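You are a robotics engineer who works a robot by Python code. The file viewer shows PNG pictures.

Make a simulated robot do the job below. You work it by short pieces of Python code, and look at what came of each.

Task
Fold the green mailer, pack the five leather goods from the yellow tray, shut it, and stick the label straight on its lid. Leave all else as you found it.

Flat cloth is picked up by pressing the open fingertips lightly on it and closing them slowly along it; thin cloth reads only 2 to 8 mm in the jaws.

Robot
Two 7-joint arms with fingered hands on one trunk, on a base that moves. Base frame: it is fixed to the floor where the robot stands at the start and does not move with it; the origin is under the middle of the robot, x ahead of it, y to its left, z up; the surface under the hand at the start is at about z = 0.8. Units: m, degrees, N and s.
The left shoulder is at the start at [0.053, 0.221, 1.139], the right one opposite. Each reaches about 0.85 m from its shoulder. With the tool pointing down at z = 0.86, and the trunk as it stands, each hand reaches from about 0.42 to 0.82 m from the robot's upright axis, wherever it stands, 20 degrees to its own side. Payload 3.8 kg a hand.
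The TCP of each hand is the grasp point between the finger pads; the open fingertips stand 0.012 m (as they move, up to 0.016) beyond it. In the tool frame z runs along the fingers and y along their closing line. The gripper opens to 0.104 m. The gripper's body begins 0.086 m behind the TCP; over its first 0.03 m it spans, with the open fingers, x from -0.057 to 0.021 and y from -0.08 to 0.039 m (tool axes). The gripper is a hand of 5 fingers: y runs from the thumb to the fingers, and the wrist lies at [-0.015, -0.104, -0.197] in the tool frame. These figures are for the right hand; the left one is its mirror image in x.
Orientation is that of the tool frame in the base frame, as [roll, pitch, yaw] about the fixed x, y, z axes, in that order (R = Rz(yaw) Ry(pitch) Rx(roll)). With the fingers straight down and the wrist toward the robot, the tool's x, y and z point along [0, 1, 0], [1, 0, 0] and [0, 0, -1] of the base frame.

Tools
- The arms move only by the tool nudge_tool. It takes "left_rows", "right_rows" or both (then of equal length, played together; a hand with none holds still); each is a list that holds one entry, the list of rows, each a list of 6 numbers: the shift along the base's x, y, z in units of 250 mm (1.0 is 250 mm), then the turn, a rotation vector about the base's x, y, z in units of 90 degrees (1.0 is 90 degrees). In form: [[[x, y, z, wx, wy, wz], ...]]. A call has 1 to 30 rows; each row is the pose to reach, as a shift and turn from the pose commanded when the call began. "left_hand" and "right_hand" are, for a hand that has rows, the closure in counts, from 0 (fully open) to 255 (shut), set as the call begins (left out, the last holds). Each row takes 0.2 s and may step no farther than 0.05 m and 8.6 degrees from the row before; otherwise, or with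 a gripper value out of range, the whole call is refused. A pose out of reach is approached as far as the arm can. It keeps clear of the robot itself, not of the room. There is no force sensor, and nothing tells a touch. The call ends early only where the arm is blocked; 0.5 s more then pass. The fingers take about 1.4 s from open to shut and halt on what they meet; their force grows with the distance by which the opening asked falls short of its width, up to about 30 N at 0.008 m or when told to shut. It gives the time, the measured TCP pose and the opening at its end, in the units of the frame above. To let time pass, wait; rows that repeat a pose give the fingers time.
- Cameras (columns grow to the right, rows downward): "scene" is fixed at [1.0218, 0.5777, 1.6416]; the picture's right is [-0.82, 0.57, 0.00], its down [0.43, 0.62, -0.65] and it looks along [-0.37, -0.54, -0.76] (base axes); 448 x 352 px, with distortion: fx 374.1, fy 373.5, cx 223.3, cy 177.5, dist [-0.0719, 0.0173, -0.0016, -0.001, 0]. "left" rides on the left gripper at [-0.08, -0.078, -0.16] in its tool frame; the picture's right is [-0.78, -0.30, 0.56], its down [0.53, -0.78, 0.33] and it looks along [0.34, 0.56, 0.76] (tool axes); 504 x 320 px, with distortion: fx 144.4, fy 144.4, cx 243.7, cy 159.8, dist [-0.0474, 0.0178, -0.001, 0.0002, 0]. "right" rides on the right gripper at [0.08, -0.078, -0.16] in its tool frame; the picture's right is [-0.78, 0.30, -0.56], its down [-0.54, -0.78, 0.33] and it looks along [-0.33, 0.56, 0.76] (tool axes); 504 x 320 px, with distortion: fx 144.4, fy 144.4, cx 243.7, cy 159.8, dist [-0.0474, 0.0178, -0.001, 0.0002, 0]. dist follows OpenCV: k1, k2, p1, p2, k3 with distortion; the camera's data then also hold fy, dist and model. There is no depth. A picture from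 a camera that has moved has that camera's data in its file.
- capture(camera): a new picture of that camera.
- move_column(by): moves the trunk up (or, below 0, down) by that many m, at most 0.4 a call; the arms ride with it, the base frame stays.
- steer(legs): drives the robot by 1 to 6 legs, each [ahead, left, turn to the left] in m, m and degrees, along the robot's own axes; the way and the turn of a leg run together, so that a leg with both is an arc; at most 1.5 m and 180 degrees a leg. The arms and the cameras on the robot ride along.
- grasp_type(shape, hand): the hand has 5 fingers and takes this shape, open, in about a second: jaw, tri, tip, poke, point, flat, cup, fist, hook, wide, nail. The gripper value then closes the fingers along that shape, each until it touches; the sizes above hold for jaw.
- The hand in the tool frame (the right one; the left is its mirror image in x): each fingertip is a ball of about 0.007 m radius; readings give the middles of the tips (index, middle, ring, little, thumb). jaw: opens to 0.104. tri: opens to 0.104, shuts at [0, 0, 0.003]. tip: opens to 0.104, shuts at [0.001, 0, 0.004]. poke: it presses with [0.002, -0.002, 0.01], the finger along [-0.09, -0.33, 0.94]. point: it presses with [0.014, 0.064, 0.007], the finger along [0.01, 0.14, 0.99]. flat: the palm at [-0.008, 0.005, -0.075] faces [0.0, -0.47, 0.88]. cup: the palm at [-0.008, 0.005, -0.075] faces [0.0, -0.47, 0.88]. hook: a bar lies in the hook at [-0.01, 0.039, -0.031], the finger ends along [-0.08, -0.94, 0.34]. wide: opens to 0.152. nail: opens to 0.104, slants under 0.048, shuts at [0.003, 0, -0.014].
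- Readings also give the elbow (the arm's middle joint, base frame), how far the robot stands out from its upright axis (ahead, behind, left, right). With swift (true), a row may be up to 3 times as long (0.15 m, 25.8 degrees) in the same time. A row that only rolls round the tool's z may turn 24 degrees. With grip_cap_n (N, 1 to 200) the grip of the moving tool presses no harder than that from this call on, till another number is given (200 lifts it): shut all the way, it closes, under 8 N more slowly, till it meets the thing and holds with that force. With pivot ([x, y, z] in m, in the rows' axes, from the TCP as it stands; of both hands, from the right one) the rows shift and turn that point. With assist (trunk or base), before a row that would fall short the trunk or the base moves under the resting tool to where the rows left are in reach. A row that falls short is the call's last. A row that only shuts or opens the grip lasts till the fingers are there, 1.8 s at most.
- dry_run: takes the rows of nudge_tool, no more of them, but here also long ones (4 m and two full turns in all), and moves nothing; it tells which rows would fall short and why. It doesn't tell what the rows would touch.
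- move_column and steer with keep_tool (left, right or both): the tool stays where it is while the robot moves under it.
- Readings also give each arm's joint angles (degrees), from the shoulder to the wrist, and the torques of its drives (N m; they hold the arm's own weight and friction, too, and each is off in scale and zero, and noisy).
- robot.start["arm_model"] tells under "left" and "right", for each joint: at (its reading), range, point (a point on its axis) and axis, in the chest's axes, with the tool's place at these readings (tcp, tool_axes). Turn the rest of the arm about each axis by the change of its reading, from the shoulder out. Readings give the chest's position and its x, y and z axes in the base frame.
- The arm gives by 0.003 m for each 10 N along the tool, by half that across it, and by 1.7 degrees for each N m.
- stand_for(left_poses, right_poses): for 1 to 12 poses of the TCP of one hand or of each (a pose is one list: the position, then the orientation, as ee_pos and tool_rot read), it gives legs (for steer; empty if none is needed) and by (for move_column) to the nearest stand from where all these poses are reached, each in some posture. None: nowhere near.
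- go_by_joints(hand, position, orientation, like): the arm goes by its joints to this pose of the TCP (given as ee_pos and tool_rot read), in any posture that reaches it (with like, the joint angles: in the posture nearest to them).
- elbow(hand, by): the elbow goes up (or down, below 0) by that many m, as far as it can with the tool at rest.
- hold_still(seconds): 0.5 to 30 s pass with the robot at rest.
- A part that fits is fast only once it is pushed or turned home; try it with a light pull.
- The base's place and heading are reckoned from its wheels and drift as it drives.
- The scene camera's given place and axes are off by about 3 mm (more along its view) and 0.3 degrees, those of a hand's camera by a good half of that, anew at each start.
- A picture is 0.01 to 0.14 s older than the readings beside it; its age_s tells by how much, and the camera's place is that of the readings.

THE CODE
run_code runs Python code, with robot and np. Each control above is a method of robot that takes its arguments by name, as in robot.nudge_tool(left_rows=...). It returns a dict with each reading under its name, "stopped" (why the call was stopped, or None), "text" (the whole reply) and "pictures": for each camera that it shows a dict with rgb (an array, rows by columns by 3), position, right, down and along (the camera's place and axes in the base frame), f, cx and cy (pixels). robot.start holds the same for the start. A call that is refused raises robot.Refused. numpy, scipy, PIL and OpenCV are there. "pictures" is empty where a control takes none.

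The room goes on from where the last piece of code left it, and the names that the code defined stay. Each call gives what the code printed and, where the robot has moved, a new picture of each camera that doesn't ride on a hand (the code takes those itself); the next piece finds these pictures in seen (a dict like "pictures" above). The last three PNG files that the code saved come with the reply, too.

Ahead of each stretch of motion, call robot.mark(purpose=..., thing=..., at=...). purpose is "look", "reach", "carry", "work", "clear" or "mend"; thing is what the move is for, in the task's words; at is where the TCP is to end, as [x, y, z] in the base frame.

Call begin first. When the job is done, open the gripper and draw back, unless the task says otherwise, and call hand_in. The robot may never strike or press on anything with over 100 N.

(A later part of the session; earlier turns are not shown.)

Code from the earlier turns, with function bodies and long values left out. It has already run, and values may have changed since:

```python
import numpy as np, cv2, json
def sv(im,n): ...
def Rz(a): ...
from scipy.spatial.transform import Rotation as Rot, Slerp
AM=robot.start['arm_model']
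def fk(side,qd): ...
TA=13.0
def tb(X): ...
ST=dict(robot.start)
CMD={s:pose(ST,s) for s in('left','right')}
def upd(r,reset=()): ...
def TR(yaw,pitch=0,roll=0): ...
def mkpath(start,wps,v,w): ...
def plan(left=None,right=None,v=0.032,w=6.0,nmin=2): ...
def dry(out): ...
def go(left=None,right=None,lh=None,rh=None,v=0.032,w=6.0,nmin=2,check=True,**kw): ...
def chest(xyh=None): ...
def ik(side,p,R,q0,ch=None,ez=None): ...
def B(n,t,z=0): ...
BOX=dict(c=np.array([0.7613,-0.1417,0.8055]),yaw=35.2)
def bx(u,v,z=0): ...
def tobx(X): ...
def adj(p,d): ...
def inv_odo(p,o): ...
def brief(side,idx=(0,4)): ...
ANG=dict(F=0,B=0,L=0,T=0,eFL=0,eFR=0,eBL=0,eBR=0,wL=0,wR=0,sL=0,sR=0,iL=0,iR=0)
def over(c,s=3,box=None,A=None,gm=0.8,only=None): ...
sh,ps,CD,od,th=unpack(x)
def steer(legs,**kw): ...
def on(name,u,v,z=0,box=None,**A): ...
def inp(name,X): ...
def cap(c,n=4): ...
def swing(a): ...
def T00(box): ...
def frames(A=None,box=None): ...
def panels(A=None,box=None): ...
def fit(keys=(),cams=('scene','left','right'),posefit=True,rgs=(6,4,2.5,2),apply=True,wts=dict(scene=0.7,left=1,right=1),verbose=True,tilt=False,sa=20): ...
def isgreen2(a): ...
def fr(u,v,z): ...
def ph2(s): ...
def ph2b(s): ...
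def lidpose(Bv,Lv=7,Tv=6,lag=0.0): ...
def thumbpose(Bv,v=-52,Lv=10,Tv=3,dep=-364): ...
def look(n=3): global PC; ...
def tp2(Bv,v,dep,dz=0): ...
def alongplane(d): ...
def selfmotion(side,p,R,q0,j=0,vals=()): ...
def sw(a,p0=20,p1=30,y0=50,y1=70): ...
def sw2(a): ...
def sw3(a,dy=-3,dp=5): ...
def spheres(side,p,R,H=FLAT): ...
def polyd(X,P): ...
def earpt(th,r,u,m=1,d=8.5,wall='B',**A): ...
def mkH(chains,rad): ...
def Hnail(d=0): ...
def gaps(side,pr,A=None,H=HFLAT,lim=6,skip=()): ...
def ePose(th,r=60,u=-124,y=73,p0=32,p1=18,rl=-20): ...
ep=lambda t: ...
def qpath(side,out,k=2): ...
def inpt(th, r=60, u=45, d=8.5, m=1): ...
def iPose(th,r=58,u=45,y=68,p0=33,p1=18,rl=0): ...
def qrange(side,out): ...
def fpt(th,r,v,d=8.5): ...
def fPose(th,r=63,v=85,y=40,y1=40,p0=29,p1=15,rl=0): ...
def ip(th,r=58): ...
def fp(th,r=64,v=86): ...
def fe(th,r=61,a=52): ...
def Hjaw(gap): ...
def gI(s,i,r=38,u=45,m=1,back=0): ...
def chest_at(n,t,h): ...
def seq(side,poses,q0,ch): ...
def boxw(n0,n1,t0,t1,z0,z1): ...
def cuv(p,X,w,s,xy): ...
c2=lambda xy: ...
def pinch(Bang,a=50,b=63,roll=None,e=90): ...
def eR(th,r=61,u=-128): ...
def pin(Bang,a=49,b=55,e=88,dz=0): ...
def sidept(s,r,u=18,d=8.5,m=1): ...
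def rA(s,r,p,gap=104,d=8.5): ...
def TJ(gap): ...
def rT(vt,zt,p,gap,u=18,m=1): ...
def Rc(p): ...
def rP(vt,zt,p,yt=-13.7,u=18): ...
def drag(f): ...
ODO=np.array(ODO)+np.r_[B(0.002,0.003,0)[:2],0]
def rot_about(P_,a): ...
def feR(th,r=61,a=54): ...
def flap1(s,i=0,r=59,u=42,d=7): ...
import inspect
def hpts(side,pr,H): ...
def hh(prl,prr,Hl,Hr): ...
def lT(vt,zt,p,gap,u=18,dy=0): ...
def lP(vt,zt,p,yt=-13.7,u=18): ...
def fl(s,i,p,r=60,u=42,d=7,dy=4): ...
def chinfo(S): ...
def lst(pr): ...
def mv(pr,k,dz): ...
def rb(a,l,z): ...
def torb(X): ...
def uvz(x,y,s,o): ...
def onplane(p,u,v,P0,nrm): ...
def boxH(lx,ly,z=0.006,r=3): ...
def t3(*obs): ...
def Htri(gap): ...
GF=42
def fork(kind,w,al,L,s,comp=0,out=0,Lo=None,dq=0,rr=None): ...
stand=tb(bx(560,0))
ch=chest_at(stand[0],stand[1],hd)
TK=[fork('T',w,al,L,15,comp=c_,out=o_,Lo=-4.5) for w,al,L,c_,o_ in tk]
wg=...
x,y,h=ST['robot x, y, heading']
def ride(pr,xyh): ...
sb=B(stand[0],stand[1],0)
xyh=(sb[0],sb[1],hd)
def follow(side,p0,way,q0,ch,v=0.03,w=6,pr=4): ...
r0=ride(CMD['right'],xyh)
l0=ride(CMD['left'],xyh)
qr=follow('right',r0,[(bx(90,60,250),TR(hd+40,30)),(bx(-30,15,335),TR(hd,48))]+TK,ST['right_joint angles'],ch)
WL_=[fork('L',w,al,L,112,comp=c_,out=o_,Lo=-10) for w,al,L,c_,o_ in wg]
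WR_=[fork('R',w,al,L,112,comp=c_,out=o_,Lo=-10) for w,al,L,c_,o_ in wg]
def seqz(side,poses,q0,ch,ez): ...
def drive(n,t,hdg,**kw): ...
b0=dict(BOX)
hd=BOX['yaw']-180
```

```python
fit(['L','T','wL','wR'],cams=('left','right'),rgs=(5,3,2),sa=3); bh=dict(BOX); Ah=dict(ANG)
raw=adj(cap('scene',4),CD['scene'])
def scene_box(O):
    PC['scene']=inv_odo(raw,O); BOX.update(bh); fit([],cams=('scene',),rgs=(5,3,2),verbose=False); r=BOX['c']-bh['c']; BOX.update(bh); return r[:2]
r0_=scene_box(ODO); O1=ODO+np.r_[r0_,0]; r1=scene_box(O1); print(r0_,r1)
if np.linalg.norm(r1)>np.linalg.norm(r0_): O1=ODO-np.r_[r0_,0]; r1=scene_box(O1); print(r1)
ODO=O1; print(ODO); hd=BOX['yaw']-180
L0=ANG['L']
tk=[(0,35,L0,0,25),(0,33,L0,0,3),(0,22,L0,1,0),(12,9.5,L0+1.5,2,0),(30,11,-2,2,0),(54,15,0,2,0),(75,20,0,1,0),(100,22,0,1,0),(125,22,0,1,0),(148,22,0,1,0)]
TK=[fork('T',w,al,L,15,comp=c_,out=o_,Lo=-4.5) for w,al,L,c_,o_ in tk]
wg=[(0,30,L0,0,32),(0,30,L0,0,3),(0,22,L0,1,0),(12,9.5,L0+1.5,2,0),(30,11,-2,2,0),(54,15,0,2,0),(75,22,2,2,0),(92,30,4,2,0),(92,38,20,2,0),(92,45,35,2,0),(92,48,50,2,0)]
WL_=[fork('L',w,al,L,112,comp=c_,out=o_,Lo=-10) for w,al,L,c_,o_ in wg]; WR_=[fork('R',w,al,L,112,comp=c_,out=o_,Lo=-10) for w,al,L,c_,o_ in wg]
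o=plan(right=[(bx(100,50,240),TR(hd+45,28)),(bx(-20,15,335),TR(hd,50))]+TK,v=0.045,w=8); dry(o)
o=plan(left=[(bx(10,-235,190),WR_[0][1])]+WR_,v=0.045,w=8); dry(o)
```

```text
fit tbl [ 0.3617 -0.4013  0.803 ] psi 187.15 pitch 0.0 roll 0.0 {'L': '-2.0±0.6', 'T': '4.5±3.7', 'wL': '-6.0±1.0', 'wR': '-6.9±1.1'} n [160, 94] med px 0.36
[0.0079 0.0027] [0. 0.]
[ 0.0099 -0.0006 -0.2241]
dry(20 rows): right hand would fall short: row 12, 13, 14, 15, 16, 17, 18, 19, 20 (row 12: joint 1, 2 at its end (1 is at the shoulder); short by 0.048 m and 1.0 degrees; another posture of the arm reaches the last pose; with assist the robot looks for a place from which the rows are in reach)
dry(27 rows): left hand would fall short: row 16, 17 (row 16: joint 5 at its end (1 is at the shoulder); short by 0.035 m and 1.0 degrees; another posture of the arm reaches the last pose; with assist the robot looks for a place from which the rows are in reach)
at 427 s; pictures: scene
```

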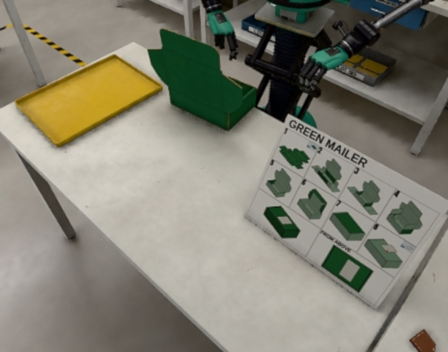

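```python
ANG.update(L=-4.5,T=1.5,wL=-1.5,wR=-1.5); L0=-4.5
tk=[(0,35,L0,0,25),(0,33,L0,0,3),(0,22,L0,1,0),(12,9.5,L0+1.5,2,0),(30,11,-2,2,0),(54,15,0,2,0),(75,20,0,1,0),(100,22,0,1,0),(125,22,0,1,0),(148,22,0,1,0)]
TK=[fork('T',w,al,L,15,comp=c_,out=o_,Lo=-4.5) for w,al,L,c_,o_ in tk]
def jpath(side,goal,like,ez,H):
    c,A=chest(); q0=np.array(ST[side+'_joint angles']); q1,e,pts=ik(side,*goal,like,ez=ez); print(side,q1.round(0),e)
    for s in np.linspace(0,1,9):
        t,R,pts,_=fk(side,q0+(q1-q0)*s); pr=(A@t+c,A@R); print('%.2f'%s,tobx(pr[0]).round(0),'z',(Rz(-hd)@pr[1][:,2]).round(1),'elb',tobx(A@pts[3]+c).round(0),gaps(side,pr,H=H,lim=45))
    return q1
gR=(bx(-25,20,325),TK[0][1]); qR=jpath('right',gR,[45,0,-30,108,-30,-61,30],0.94,Htri(82))
gL=(bx(-20,-235,190),fork('R',0,30,L0,112,Lo=-10)[1]); qL=jpath('left',gL,[28,36,-25,113,-10,-49,139],0.92,Htri(104))
```

```text
right [ 50.   7. -40. 119. -24. -80.  39.] 0.001079424624008836
0.00 [155.  59. 119.] z [ 0.  0. -1.] elb [322. 433. 446.] {}
0.12 [ 83. 182. 142.] z [ 0.2 -0.1 -1. ] elb [388. 483. 428.] {}
0.25 [ 52. 287. 152.] z [ 0.3 -0.2 -0.9] elb [445. 513. 380.] {}
0.38 [ 40. 351. 143.] z [ 0.3 -0.2 -0.9] elb [479. 520. 310.] {}
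0.50 [ 26. 363. 123.] z [ 0.3 -0.2 -0.9] elb [481. 502. 233.] {}
0.62 [ -1. 322. 115.] z [ 0.4 -0.2 -0.9] elb [453. 460. 166.] {}
0.75 [-33. 240. 142.] z [ 0.5 -0.1 -0.9] elb [402. 400. 123.] {'wL': '42@i3.0'}
0.88 [-49. 133. 215.] z [ 0.6 -0.1 -0.8] elb [343. 325. 112.] {'L': '7@i3.0', 'T': '9@i3.0', 'wL': '10@i3.0'}
1.00 [-25.  20. 325.] z [ 0.8 -0.  -0.6] elb [292. 242. 136.] {}
left [ 11.  41. -13. 127. -12. -51. 141.] 0.0010064049717979477
0.00 [  95. -296.  156.] z [ 0.3 -0.2 -0.9] elb [ 532. -500.  398.] {}
0.12 [  93. -252.  137.] z [ 0.2 -0.3 -0.9] elb [ 505. -506.  366.] {}
0.25 [  87. -216.  125.] z [ 0.2 -0.4 -0.9] elb [ 484. -506.  332.] {}
0.38 [  75. -187.  120.] z [ 0.2 -0.4 -0.9] elb [ 467. -500.  294.] {}
0.50 [  56. -167.  123.] z [ 0.2 -0.5 -0.8] elb [ 457. -490.  256.] {}
0.62 [  33. -159.  135.] z [ 0.3 -0.6 -0.7] elb [ 452. -475.  218.] {'F': '41@t3.0', 'eFR': '42@t3.0', 'sR': '39@t3.0', 'iR': '42@t3.0'}
0.75 [   9. -166.  152.] z [ 0.5 -0.7 -0.6] elb [ 454. -455.  181.] {'wR': '40@i3.0'}
0.88 [ -11. -191.  172.] z [ 0.7 -0.6 -0.4] elb [ 461. -430.  147.] {}
1.00 [ -20. -235.  190.] z [ 0.9 -0.5 -0.2] elb [ 473. -402.  117.] {}
at 427 s; pictures: none, as the robot has not moved
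```

```python
def gbj(side,pr,like):
    l=lst(pr); r=upd(robot.go_by_joints(hand=side,position=l[:3],orientation=l[3:],like=[float(a) for a in like]),reset=()); CMD[side]=pr; print(side,r['stopped'],ST[side+'_joint angles'])
robot.mark(purpose='reach',thing='green mailer: lid wing',at=list(map(float,gL[0])))
upd(robot.grasp_type(shape='tri',hand='left'))
gbj('left',gL,qL); brief('left',(0,1,4))
robot.mark(purpose='reach',thing='green mailer: lid tuck',at=list(map(float,TK[0][0])))
r=upd(robot.elbow(hand='right',by=-0.30)); print(r['stopped'],ST['right_joint angles'],ST['right_elbow']); brief('right',(0,1,4))
o=plan(right=[(bx(90,50,235),TR(hd+45,28)),(bx(-20,15,325),TR(hd,50))]+TK,v=0.045,w=8); dry(o)
o=plan(left=WR_,v=0.045,w=8); dry(o)
```

```text
left None [25.7, 61.8, -33.6, 126.6, -13.1, -56.0, 164.5]
left z 0.9928 err [ 1.  -0.3 -0.2] deg 0.3 F [-23.1   3.8  18.5] tips [[-8.5, 53.9, 4.3], [9.0, 58.6, 3.9], [0.0, -59.4, 1.8]]
None [-63.8, 123.1, 67.7, 128.8, 88.0, -40.7, 6.5] [0.297, -0.8482, 1.1819]
right z 0.9221 err [0.6 0.1 1.2] deg 0.1 F [-0.4  0.9 21.8] tips [[9.2, 47.9, 4.5], [-8.0, 48.0, 3.9], [0.6, -49.0, 3.3]]
dry(22 rows): right hand would fall short: row 12, 13, 14, 15, 16, 17, 18, 19, 20, 21, 22 (row 12: joint 1, 2 at its end (1 is at the shoulder); short by 0.005 m and 1.0 degrees; another posture of the arm reaches the last pose; with assist the robot looks for a place from which the rows are in reach)
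dry(12 rows): every row is in reach
at 433 s; pictures: scene
```

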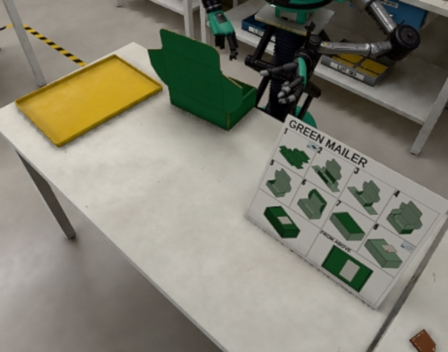

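```python
for gR in [(bx(50,40,300),TR(hd+8,48)),(bx(80,60,290),TR(hd+15,45))]:
    for ez in (0.93,1.0):
        qR=jpath('right',gR,[45,0,-30,108,-30,-61,30],ez,Htri(82))
```

```text
right [ 45.  22. -41. 138. -12. -84.  42.] 0.0014266920996409088
0.00 [156.  59. 118.] z [ 0.  0. -1.] elb [322. 455. 379.] {}
0.12 [104. 179. 121.] z [ 0.1 -0.2 -1. ] elb [383. 492. 385.] {'F': '33@i3.0', 'eFL': '35@i3.0', 'sL': '31@i3.0', 'iL': '34@i3.0'}
0.25 [ 86. 277. 127.] z [ 0.2 -0.3 -0.9] elb [441. 514. 360.] {}
0.38 [ 84. 334. 123.] z [ 0.2 -0.3 -0.9] elb [482. 520. 311.] {}
0.50 [ 79. 343. 113.] z [ 0.2 -0.3 -0.9] elb [496. 508. 248.] {}
0.62 [ 62. 307. 115.] z [ 0.3 -0.2 -0.9] elb [480. 480. 186.] {}
0.75 [ 39. 234. 144.] z [ 0.4 -0.1 -0.9] elb [438. 436. 138.] {}
0.88 [ 28. 140. 208.] z [ 0.6 -0.  -0.8] elb [378. 380. 117.] {}
1.00 [ 50.  40. 300.] z [ 0.7  0.1 -0.7] elb [317. 315. 125.] {}
right [ 61.  35. -53. 138.  -5. -86.  59.] 0.0017696273585729038
0.00 [156.  59. 118.] z [ 0.  0. -1.] elb [322. 455. 379.] {}
0.12 [107. 175. 122.] z [ 0.1 -0.2 -1. ] elb [379. 488. 392.] {'F': '33@i3.0', 'eFL': '35@i3.0', 'sL': '31@i3.0', 'iL': '33@i3.0'}
0.25 [ 88. 268. 132.] z [ 0.2 -0.3 -1. ] elb [433. 510. 375.] {}
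0.38 [ 83. 322. 133.] z [ 0.2 -0.3 -0.9] elb [469. 520. 333.] {}
0.50 [ 76. 331. 130.] z [ 0.2 -0.2 -0.9] elb [479. 515. 278.] {}
0.62 [ 57. 295. 136.] z [ 0.3 -0.2 -0.9] elb [458. 496. 224.] {}
0.75 [ 36. 226. 167.] z [ 0.4 -0.1 -0.9] elb [412. 465. 187.] {}
0.88 [ 28. 136. 225.] z [ 0.6 -0.  -0.8] elb [351. 422. 175.] {}
1.00 [ 50.  40. 300.] z [ 0.7  0.1 -0.7] elb [289. 372. 194.] {}
right [ 41.  28. -34. 144.   2. -81.  39.] 7.5676203947143605
0.00 [156.  59. 118.] z [ 0.  0. -1.] elb [322. 455. 379.] {}
0.12 [113. 167. 122.] z [ 0.1 -0.1 -1. ] elb [380. 490. 386.] {'F': '32@i3.0', 'eFL': '34@i3.0', 'sL': '31@i3.0', 'iL': '33@i3.0'}
0.25 [ 97. 252. 129.] z [ 0.2 -0.2 -1. ] elb [435. 512. 366.] {}
0.38 [ 95. 303. 130.] z [ 0.2 -0.3 -0.9] elb [476. 520. 323.] {}
0.50 [ 92. 313. 127.] z [ 0.2 -0.2 -0.9] elb [494. 513. 265.] {}
0.62 [ 80. 284. 132.] z [ 0.3 -0.2 -0.9] elb [484. 491. 206.] {}
0.75 [ 64. 224. 159.] z [ 0.4 -0.1 -0.9] elb [450. 455. 156.] {}
0.88 [ 56. 144. 213.] z [ 0.5  0.  -0.8] elb [397. 406. 127.] {}
1.00 [ 74.  57. 291.] z [ 0.7  0.2 -0.7] elb [336. 349. 126.] {}
right [ 56.  43. -46. 144.   7. -80.  56.] 7.563792160123886
0.00 [156.  59. 118.] z [ 0.  0. -1.] elb [322. 455. 379.] {}
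0.12 [115. 161. 123.] z [ 0.1 -0.1 -1. ] elb [375. 486. 393.] {'F': '33@i3.0', 'eFL': '36@i3.0', 'sL': '33@i3.0', 'iL': '34@i3.0'}
0.25 [ 98. 241. 135.] z [ 0.2 -0.2 -1. ] elb [425. 507. 382.] {}
0.38 [ 93. 289. 141.] z [ 0.2 -0.2 -1. ] elb [462. 519. 347.] {}
0.50 [ 87. 299. 144.] z [ 0.2 -0.2 -1. ] elb [477. 518. 299.] {}
0.62 [ 75. 272. 154.] z [ 0.3 -0.1 -0.9] elb [465. 506. 249.] {}
0.75 [ 60. 216. 180.] z [ 0.4 -0.  -0.9] elb [430. 483. 209.] {}
0.88 [ 56. 140. 228.] z [ 0.5  0.1 -0.8] elb [377. 450. 189.] {}
1.00 [ 74.  57. 291.] z [ 0.7  0.2 -0.7] elb [317. 408. 196.] {}
at 433 s; pictures: none, as the robot has not moved
```

```python
go(right=[(bx(125,75,205),TR(hd+70,12))],rh=152,v=0.04,w=8)
gR=(bx(45,40,305),TR(hd+8,48)); qR=jpath('right',gR,[45,0,-30,108,-30,-61,30],0.93,Htri(42))
```

```text
dry(4 rows): every row is in reach
right [ 44.  20. -40. 136. -13. -82.  40.] 0.0013877026626639146
0.00 [125.  76. 205.] z [ 0.1  0.2 -1. ] elb [360. 474. 411.] {}
0.12 [ 96. 184. 187.] z [ 0.2  0.  -1. ] elb [417. 504. 394.] {}
0.25 [ 88. 267. 167.] z [ 0.2 -0.1 -1. ] elb [463. 519. 354.] {}
0.38 [ 86. 311. 142.] z [ 0.2 -0.1 -1. ] elb [490. 519. 298.] {}
0.50 [ 78. 312. 121.] z [ 0.2 -0.1 -1. ] elb [493. 503. 236.] {}
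0.62 [ 58. 275. 119.] z [ 0.3 -0.1 -0.9] elb [471. 471. 179.] {}
0.75 [ 36. 209. 148.] z [ 0.4 -0.1 -0.9] elb [429. 426. 137.] {}
0.88 [ 25. 126. 212.] z [ 0.6  0.  -0.8] elb [376. 371. 119.] {}
1.00 [ 45.  40. 305.] z [ 0.7  0.1 -0.7] elb [321. 308. 126.] {}
at 434 s; pictures: scene
```

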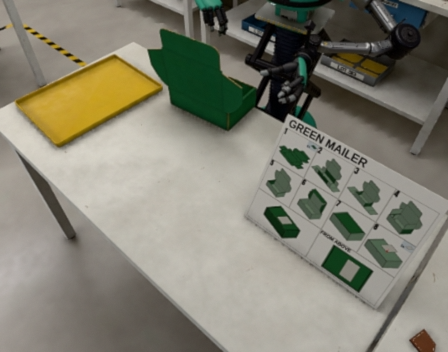

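```python
try:
    gbj('right',gR,qR); brief('right',(0,1,4))
except robot.Refused as e: print('refused',e)
look(); b0=dict(BOX); A0=dict(ANG)
fit(['L','T'],cams=('right',),rgs=(6,4,3,2),sa=3); BRn=dict(BOX); BOX.update(b0); ANG.update(A0)
fit(['L','T','wR'],cams=('left',),rgs=(6,4,3,2),sa=3); BLn=dict(BOX); BOX.update(b0); ANG.update(A0)
fit(['L','T','wR','wL'],rgs=(6,4,3,2),sa=3)
sv(over('left',3),'/tmp/a.png'); sv(over('right',3),'/tmp/b.png')
```

```text
right None [103.6, 45.6, -90.1, 136.6, 10.1, -83.9, 89.6]
right z 1.1092 err [-0.5  0.8  1.2] deg 0.0 F [-1.8 -2.4 18.7] tips [[8.7, 28.2, 3.9], [-8.9, 29.3, 3.7], [0.2, -29.7, 3.4]]
fit tbl [ 0.3655 -0.4005  0.803 ] psi 187.06 pitch 0.0 roll 0.0 {'L': '-4.0±0.6', 'T': '-2.1±3.1'} n [59] med px 0.36
fit tbl [ 0.3707 -0.399   0.803 ] psi 186.71 pitch 0.0 roll 0.0 {'L': '-4.2±0.5', 'T': '4.3±2.0', 'wR': '1.4±1.7'} n [56] med px 0.23
fit tbl [ 0.3645 -0.3996  0.803 ] psi 186.97 pitch 0.0 roll 0.0 {'L': '-3.8±0.5', 'T': '1.9±1.7', 'wR': '-3.4±1.2', 'wL': '0.2±1.2'} n [131, 55, 60] med px 0.53
at 440 s; pictures: scene, a.png, b.png
```

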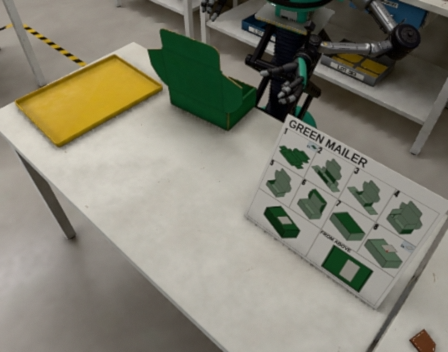

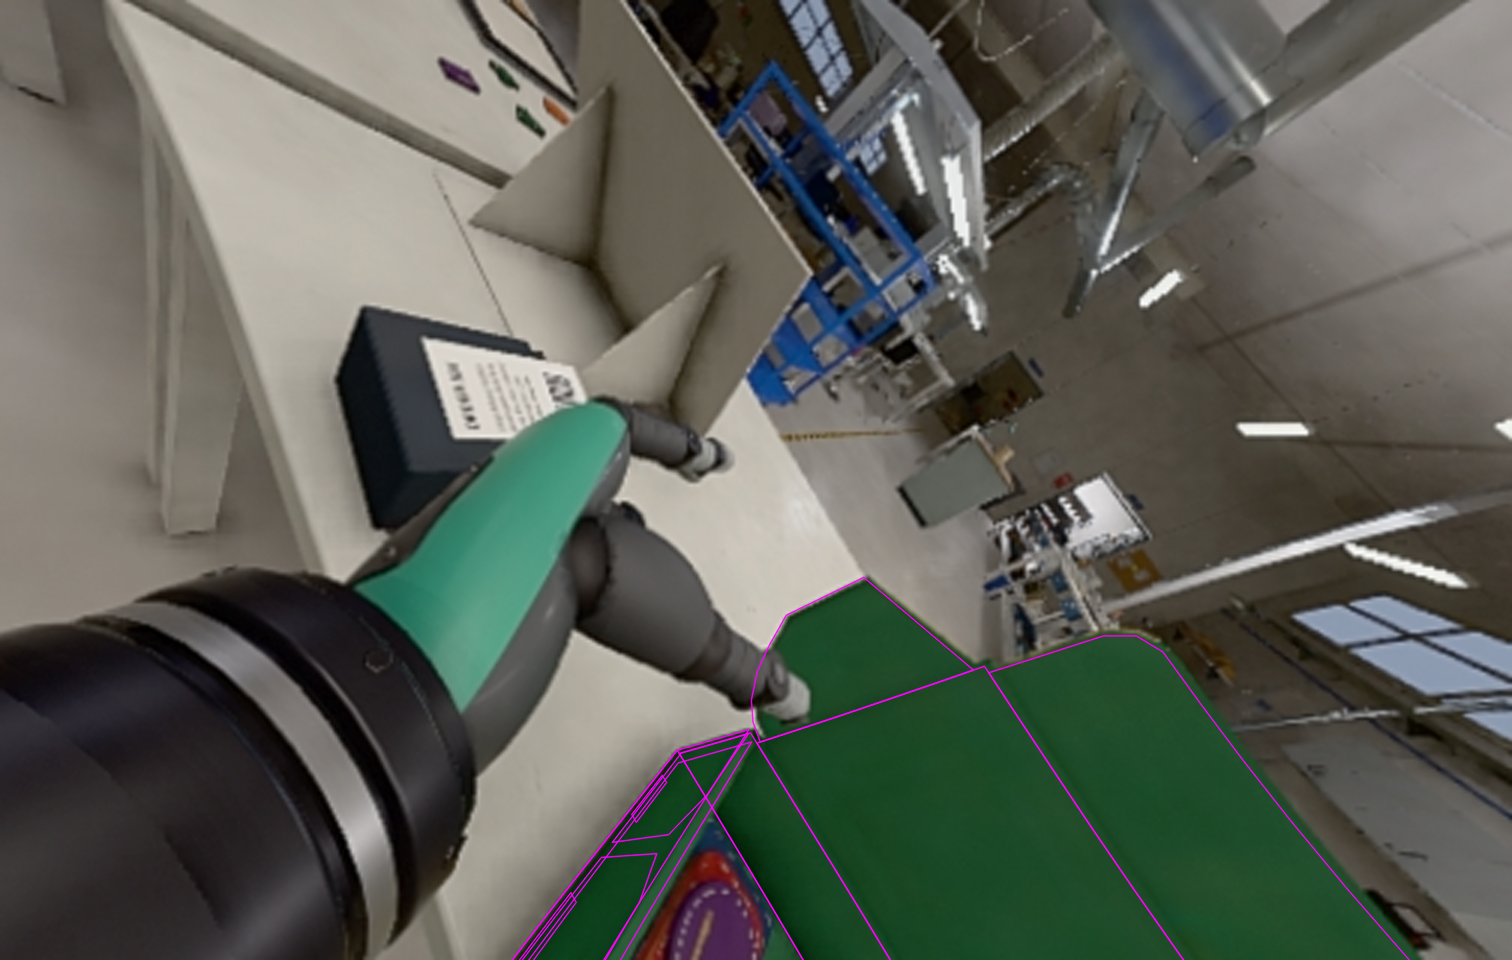

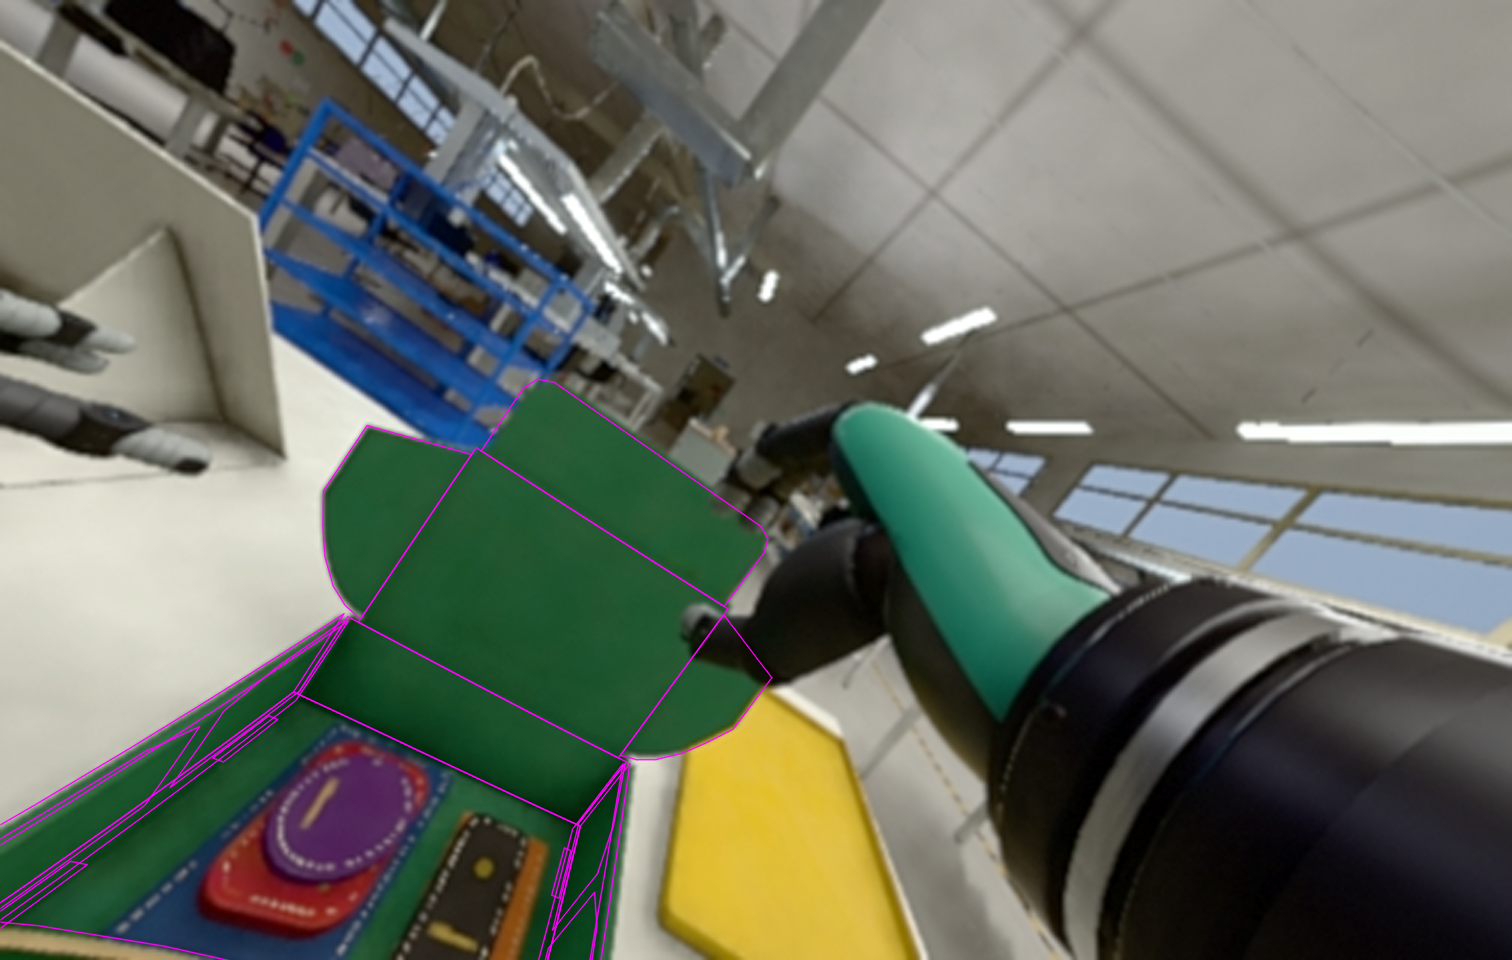

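```python
hd=BOX['yaw']-180; ANG.update(T=1.5,wL=-1,wR=-1.5); L0=ANG['L']
tk=[(0,35,L0,0,25),(0,33,L0,0,3),(0,22,L0,1,0),(12,9.5,L0+1.5,2,0),(30,11,-2,2,0),(54,15,0,2,0),(75,20,0,1,0),(100,22,0,1,0),(125,22,0,1,0),(148,22,0,1,0)]
TK=[fork('T',w,al,L,10,comp=c_,out=o_,Lo=-4.5) for w,al,L,c_,o_ in tk]
print(dry(plan(right=[(bx(-45,14,322),TK[0][1])]+TK,v=0.03,w=6)))
go(right=[(bx(-45,14,320),TK[0][1]),TK[0],TK[1]],v=0.022)
brief('right',(0,1,4)); look()
sv(over('left',2),'/tmp/a.png'); sv(over('right',7,(170,110,320,250)),'/tmp/b.png'); sv(over('scene',7,(130,0,300,140)),'/tmp/c.png')
```

```text
dry(16 rows): every row is in reach
True
dry(9 rows): every row is in reach
right z 1.0854 err [ 0.2  0.7 -1.2] deg 0.1 F [-1.7 -1.6 20.8] tips [[8.7, 28.2, 3.9], [-8.9, 29.3, 3.7], [0.2, -29.7, 3.4]]
at 442 s; pictures: scene, a.png, b.png, c.png
```

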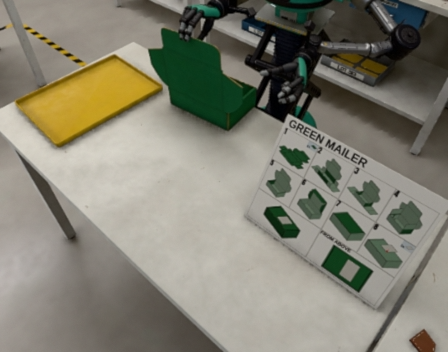

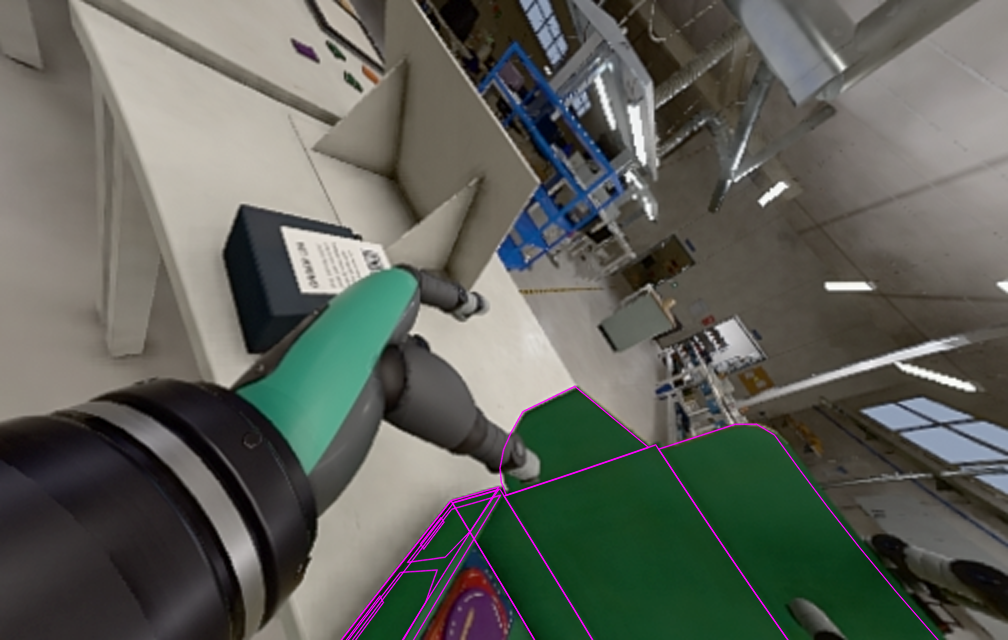

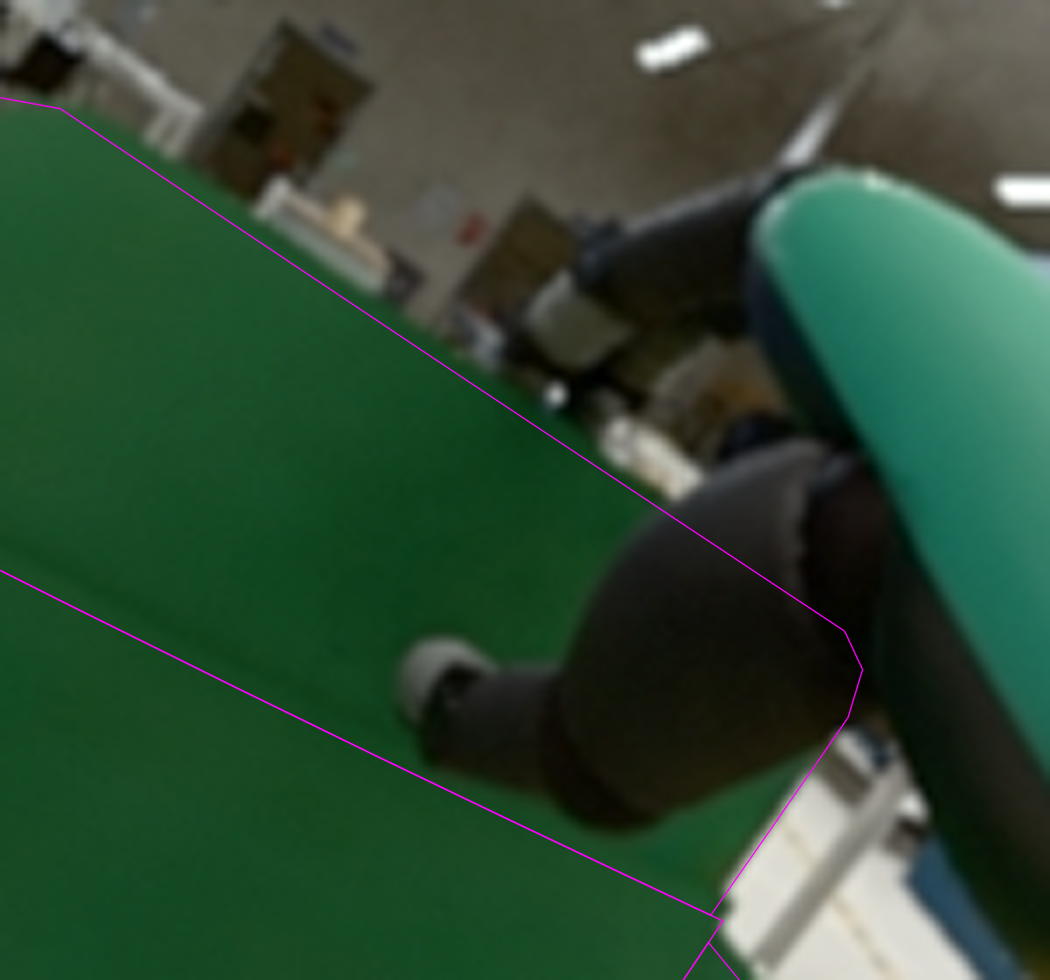

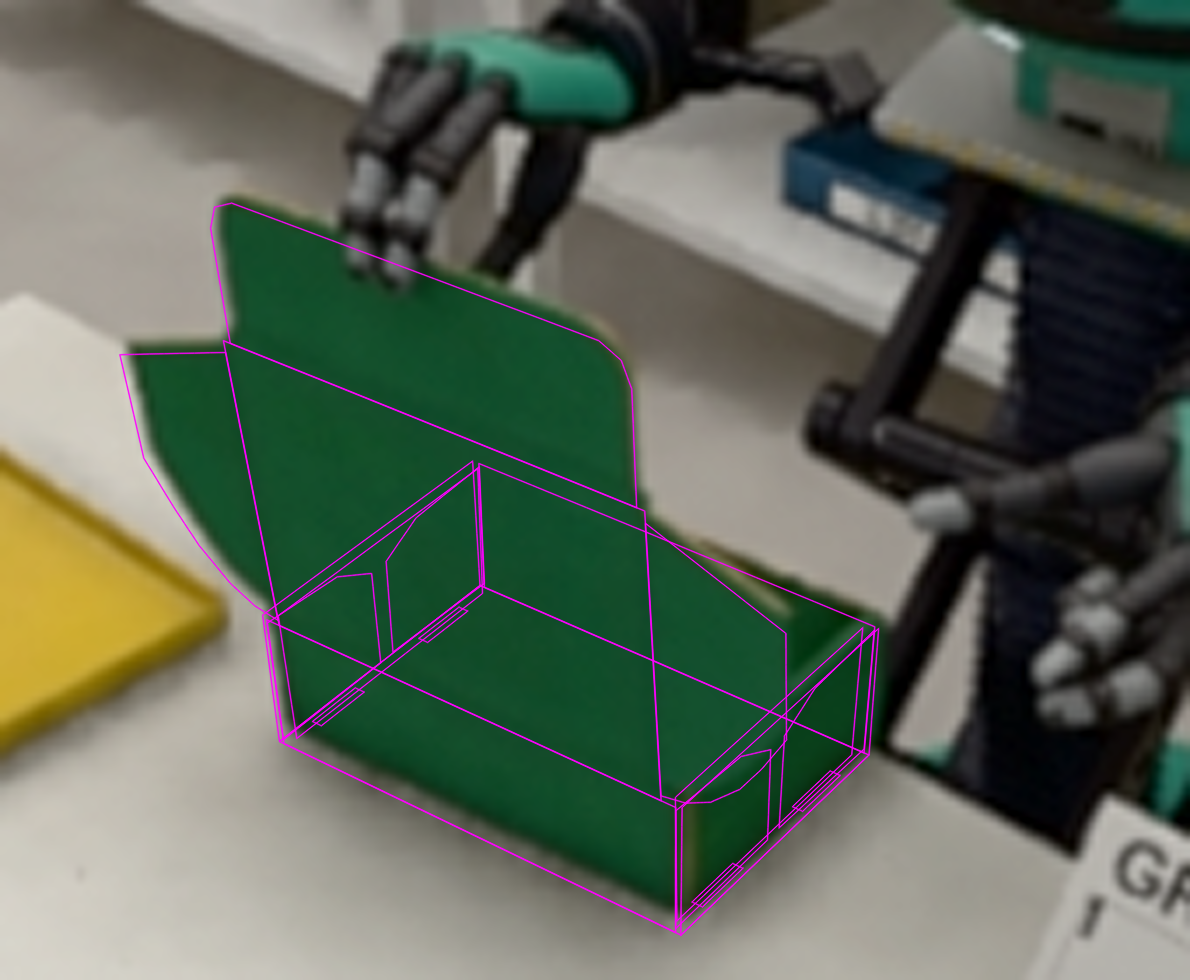

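```python
src=inspect.getsource(fork).replace("c=np.array([-316,s,0.]); ph=np.array([-1,0,0.]); ln=71","c=np.array([-319,s,0.]); ph=np.array([-1,0,0.]); ln=69.5"); exec(src)
TK=[fork('T',w,al,L,10,comp=c_,out=o_,Lo=-4.5) for w,al,L,c_,o_ in tk]
robot.mark(purpose='work',thing='green mailer: lid tuck',at=list(map(float,TK[-1][0])))
go(right=TK[2:5],v=0.009,w=4,grip_cap_n=200)
brief('right',(0,1,4)); look(); ANG.update(T=30,L=-2); fit(['L','T'],posefit=False,rgs=(8,5,3,2),cams=('left','right'))
sv(over('left',2),'/tmp/a.png'); sv(over('right',2),'/tmp/b.png'); sv(over('scene',6,(130,0,300,140)),'/tmp/c.png')
```

```text
dry(10 rows): every row is in reach
right z 1.0761 err [ 0.7 -1.5  1.7] deg 0.2 F [ 1.6  3.2 16.6] tips [[8.9, 30.0, 4.2], [-8.9, 29.3, 3.7], [0.2, -29.7, 3.4]]
fit tbl [ 0.3645 -0.3996  0.803 ] psi 186.97 pitch 0.0 roll 0.0 {'L': '6.6±0.3', 'T': '5.3±1.3'} n [60, 12] med px 0.55
at 445 s; pictures: scene, a.png, b.png, c.png
```

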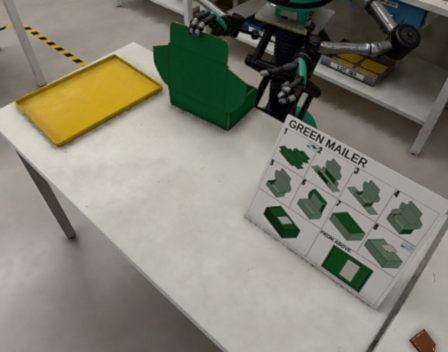

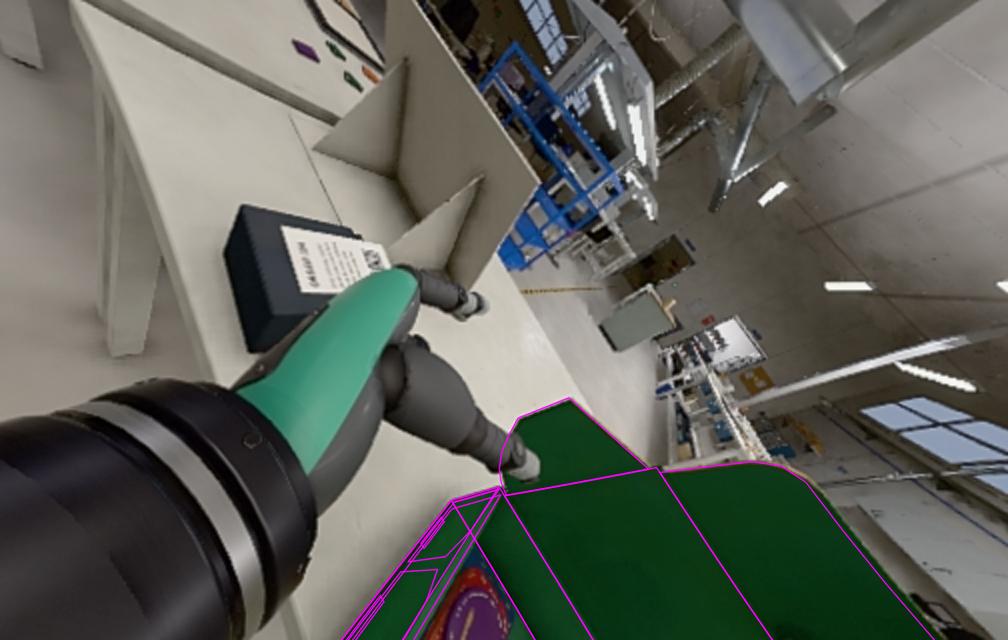

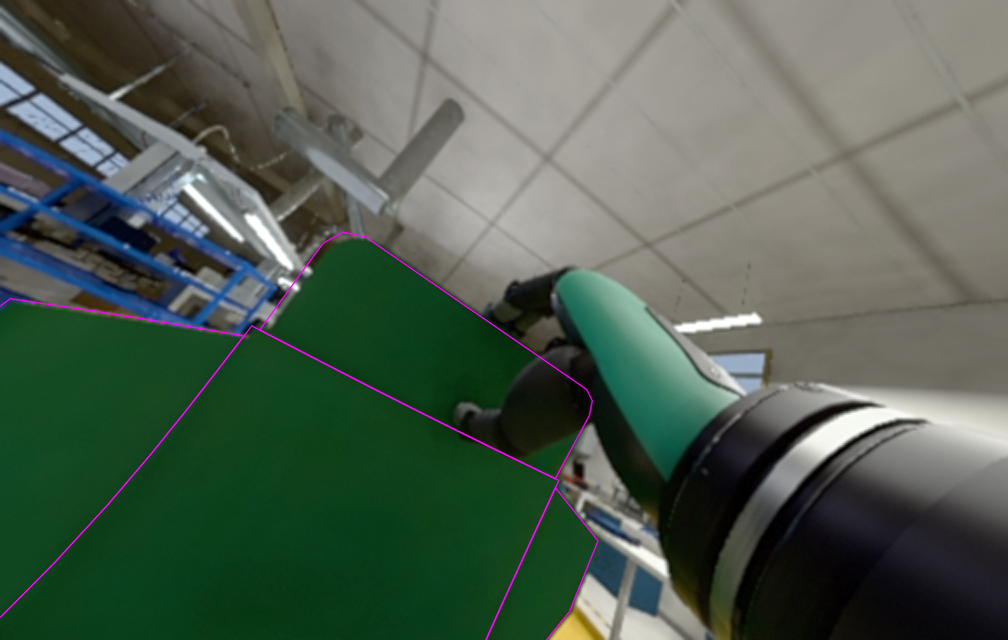

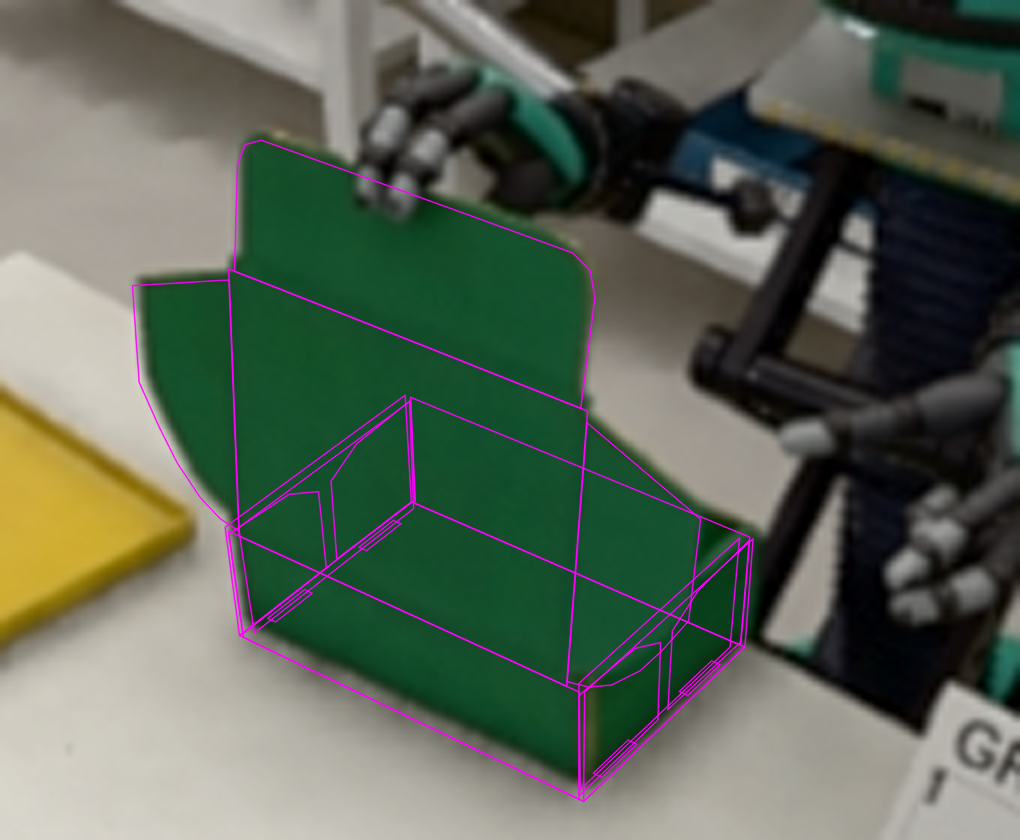

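```python
P_=[fork('T',16,0,3,10,comp=4,Lo=-4.5),fork('T',24,-5,2,10,comp=5,Lo=-4.5),fork('T',40,-2,1,10,comp=5,Lo=-4.5)]
for p_ in P_: print(tobx(p_[0]).round(0),gaps('right',p_,dict(ANG,T=30,L=2),H=Htri(GF),lim=20))
go(right=P_,v=0.007,w=4)
brief('right',(0,1,4)); look(); ANG.update(T=38,L=1); fit(['L','T'],posefit=False,rgs=(8,5,3,2),cams=('left','right'))
sv(over('left',2),'/tmp/a.png'); sv(over('right',2),'/tmp/b.png'); sv(over('scene',6,(130,0,300,140)),'/tmp/c.png')
```

```text
[-60.  10. 274.] {'L': '15@t3.0', 'T': '2@t3.0'}
[-57.  10. 271.] {'L': '13@t3.0', 'T': '2@i2.2'}
[-43.  10. 261.] {'T': '-7@m2.8'}
dry(8 rows): every row is in reach
right z 1.0687 err [-3.  -0.8  5.1] deg 0.7 F [4.2 5.8 9.8] tips [[9.0, 31.7, 3.8], [-8.9, 29.3, 3.7], [0.2, -29.7, 3.4]]
fit tbl [ 0.3645 -0.3996  0.803 ] psi 186.97 pitch 0.0 roll 0.0 {'L': '10.8±0.4', 'T': '10.0±1.6'} n [64, 16] med px 0.64
at 447 s; pictures: scene, a.png, b.png, c.png
```

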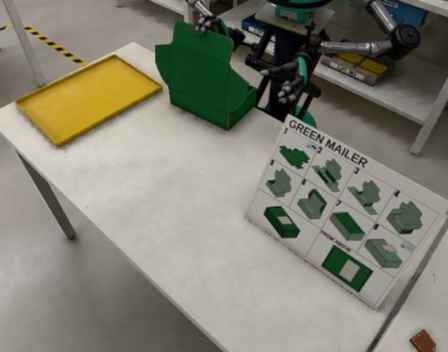

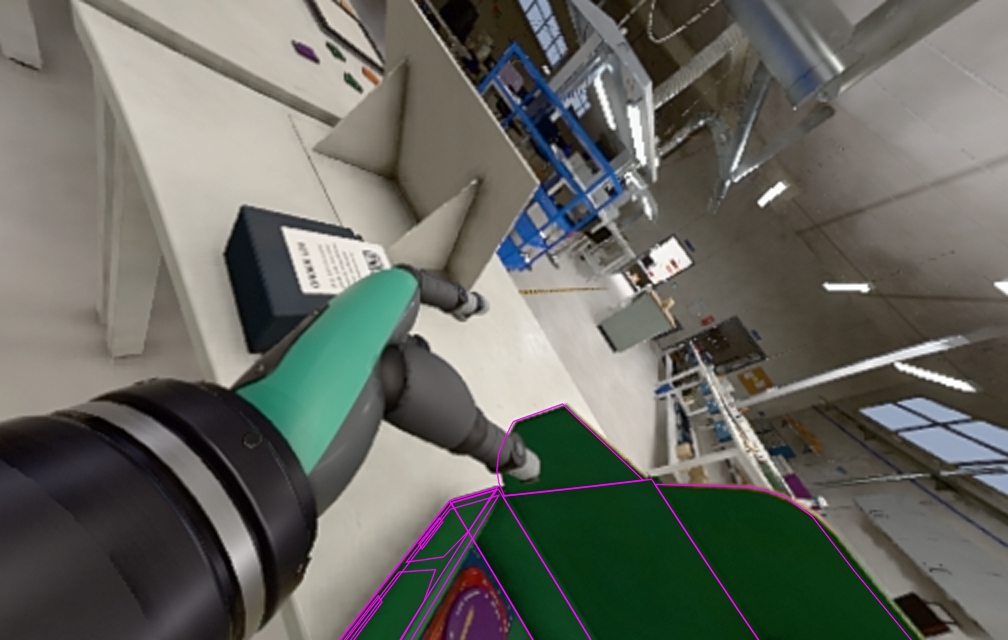

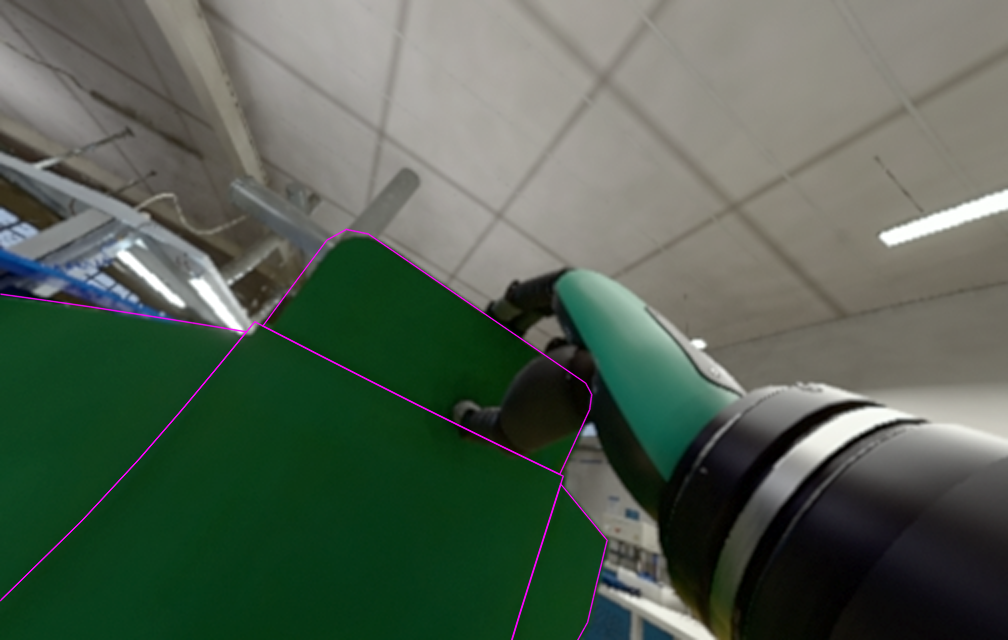

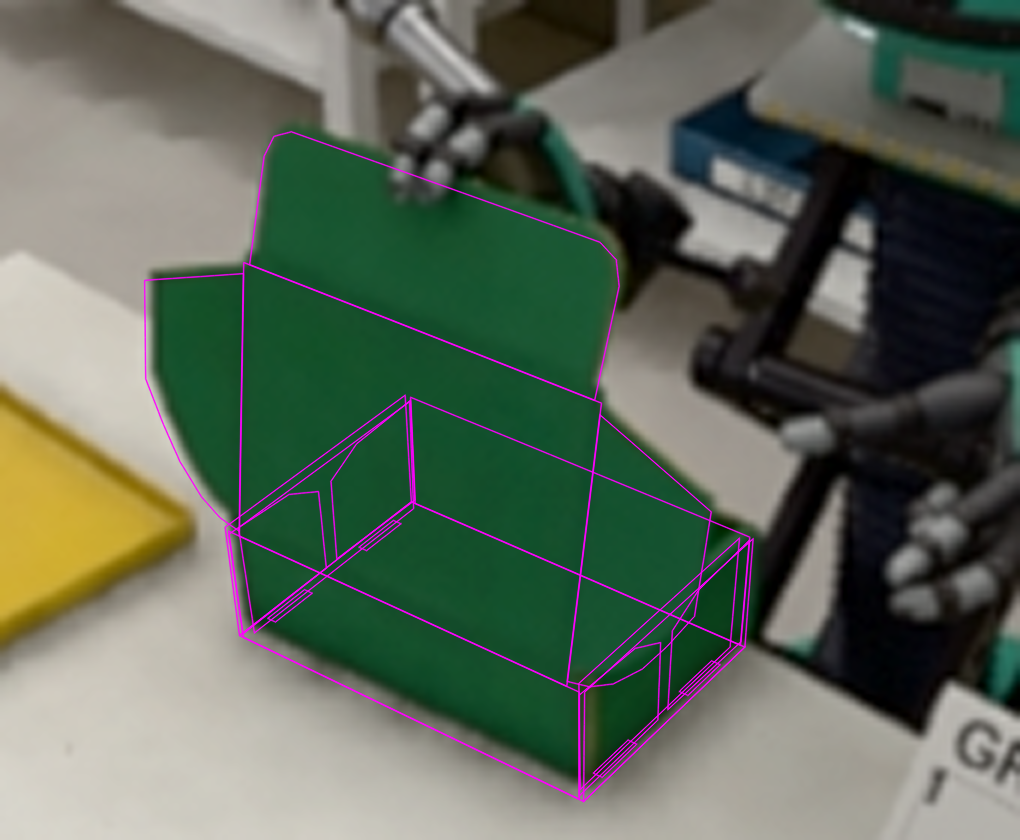

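```python
P_=[fork('T',48,-2,-3,10,comp=6,Lo=-4.5),fork('T',56,0,-4,10,comp=7,Lo=-4.5)]
for p_ in P_: print(tobx(p_[0]).round(0))
go(right=P_,v=0.005,w=4,nmin=4)
brief('right',(0,1,4)); look(); b0=dict(ANG)
best=None
for L_,T_ in((10,15),(5,30),(0,45)):
    ANG.update(L=L_,T=T_); fit(['L','T'],posefit=False,rgs=(8,5,3,2),cams=('left','right'))
sv(over('left',2),'/tmp/a.png'); sv(over('right',2),'/tmp/b.png'); sv(over('scene',6,(130,0,300,140)),'/tmp/c.png')
```

```text
[-50.  10. 256.]
[-46.  10. 248.]
dry(5 rows): every row is in reach
right z 1.0549 err [-2.3 -0.3  3.5] deg 0.5 F [ 5.9  5.3 12.1] tips [[7.7, 22.5, 2.7], [-8.8, 27.8, 3.6], [0.2, -29.7, 3.4]]
fit tbl [ 0.3645 -0.3996  0.803 ] psi 186.97 pitch 0.0 roll 0.0 {'L': '5.2±0.2', 'T': '40.6±0.5'} n [60, 15] med px 0.80
fit tbl [ 0.3645 -0.3996  0.803 ] psi 186.97 pitch 0.0 roll 0.0 {'L': '5.0±0.2', 'T': '40.6±0.5'} n [59, 15] med px 0.74
fit tbl [ 0.3645 -0.3996  0.803 ] psi 186.97 pitch 0.0 roll 0.0 {'L': '5.2±0.2', 'T': '40.6±0.5'} n [60, 15] med px 0.80
at 448 s; pictures: scene, a.png, b.png, c.png
```

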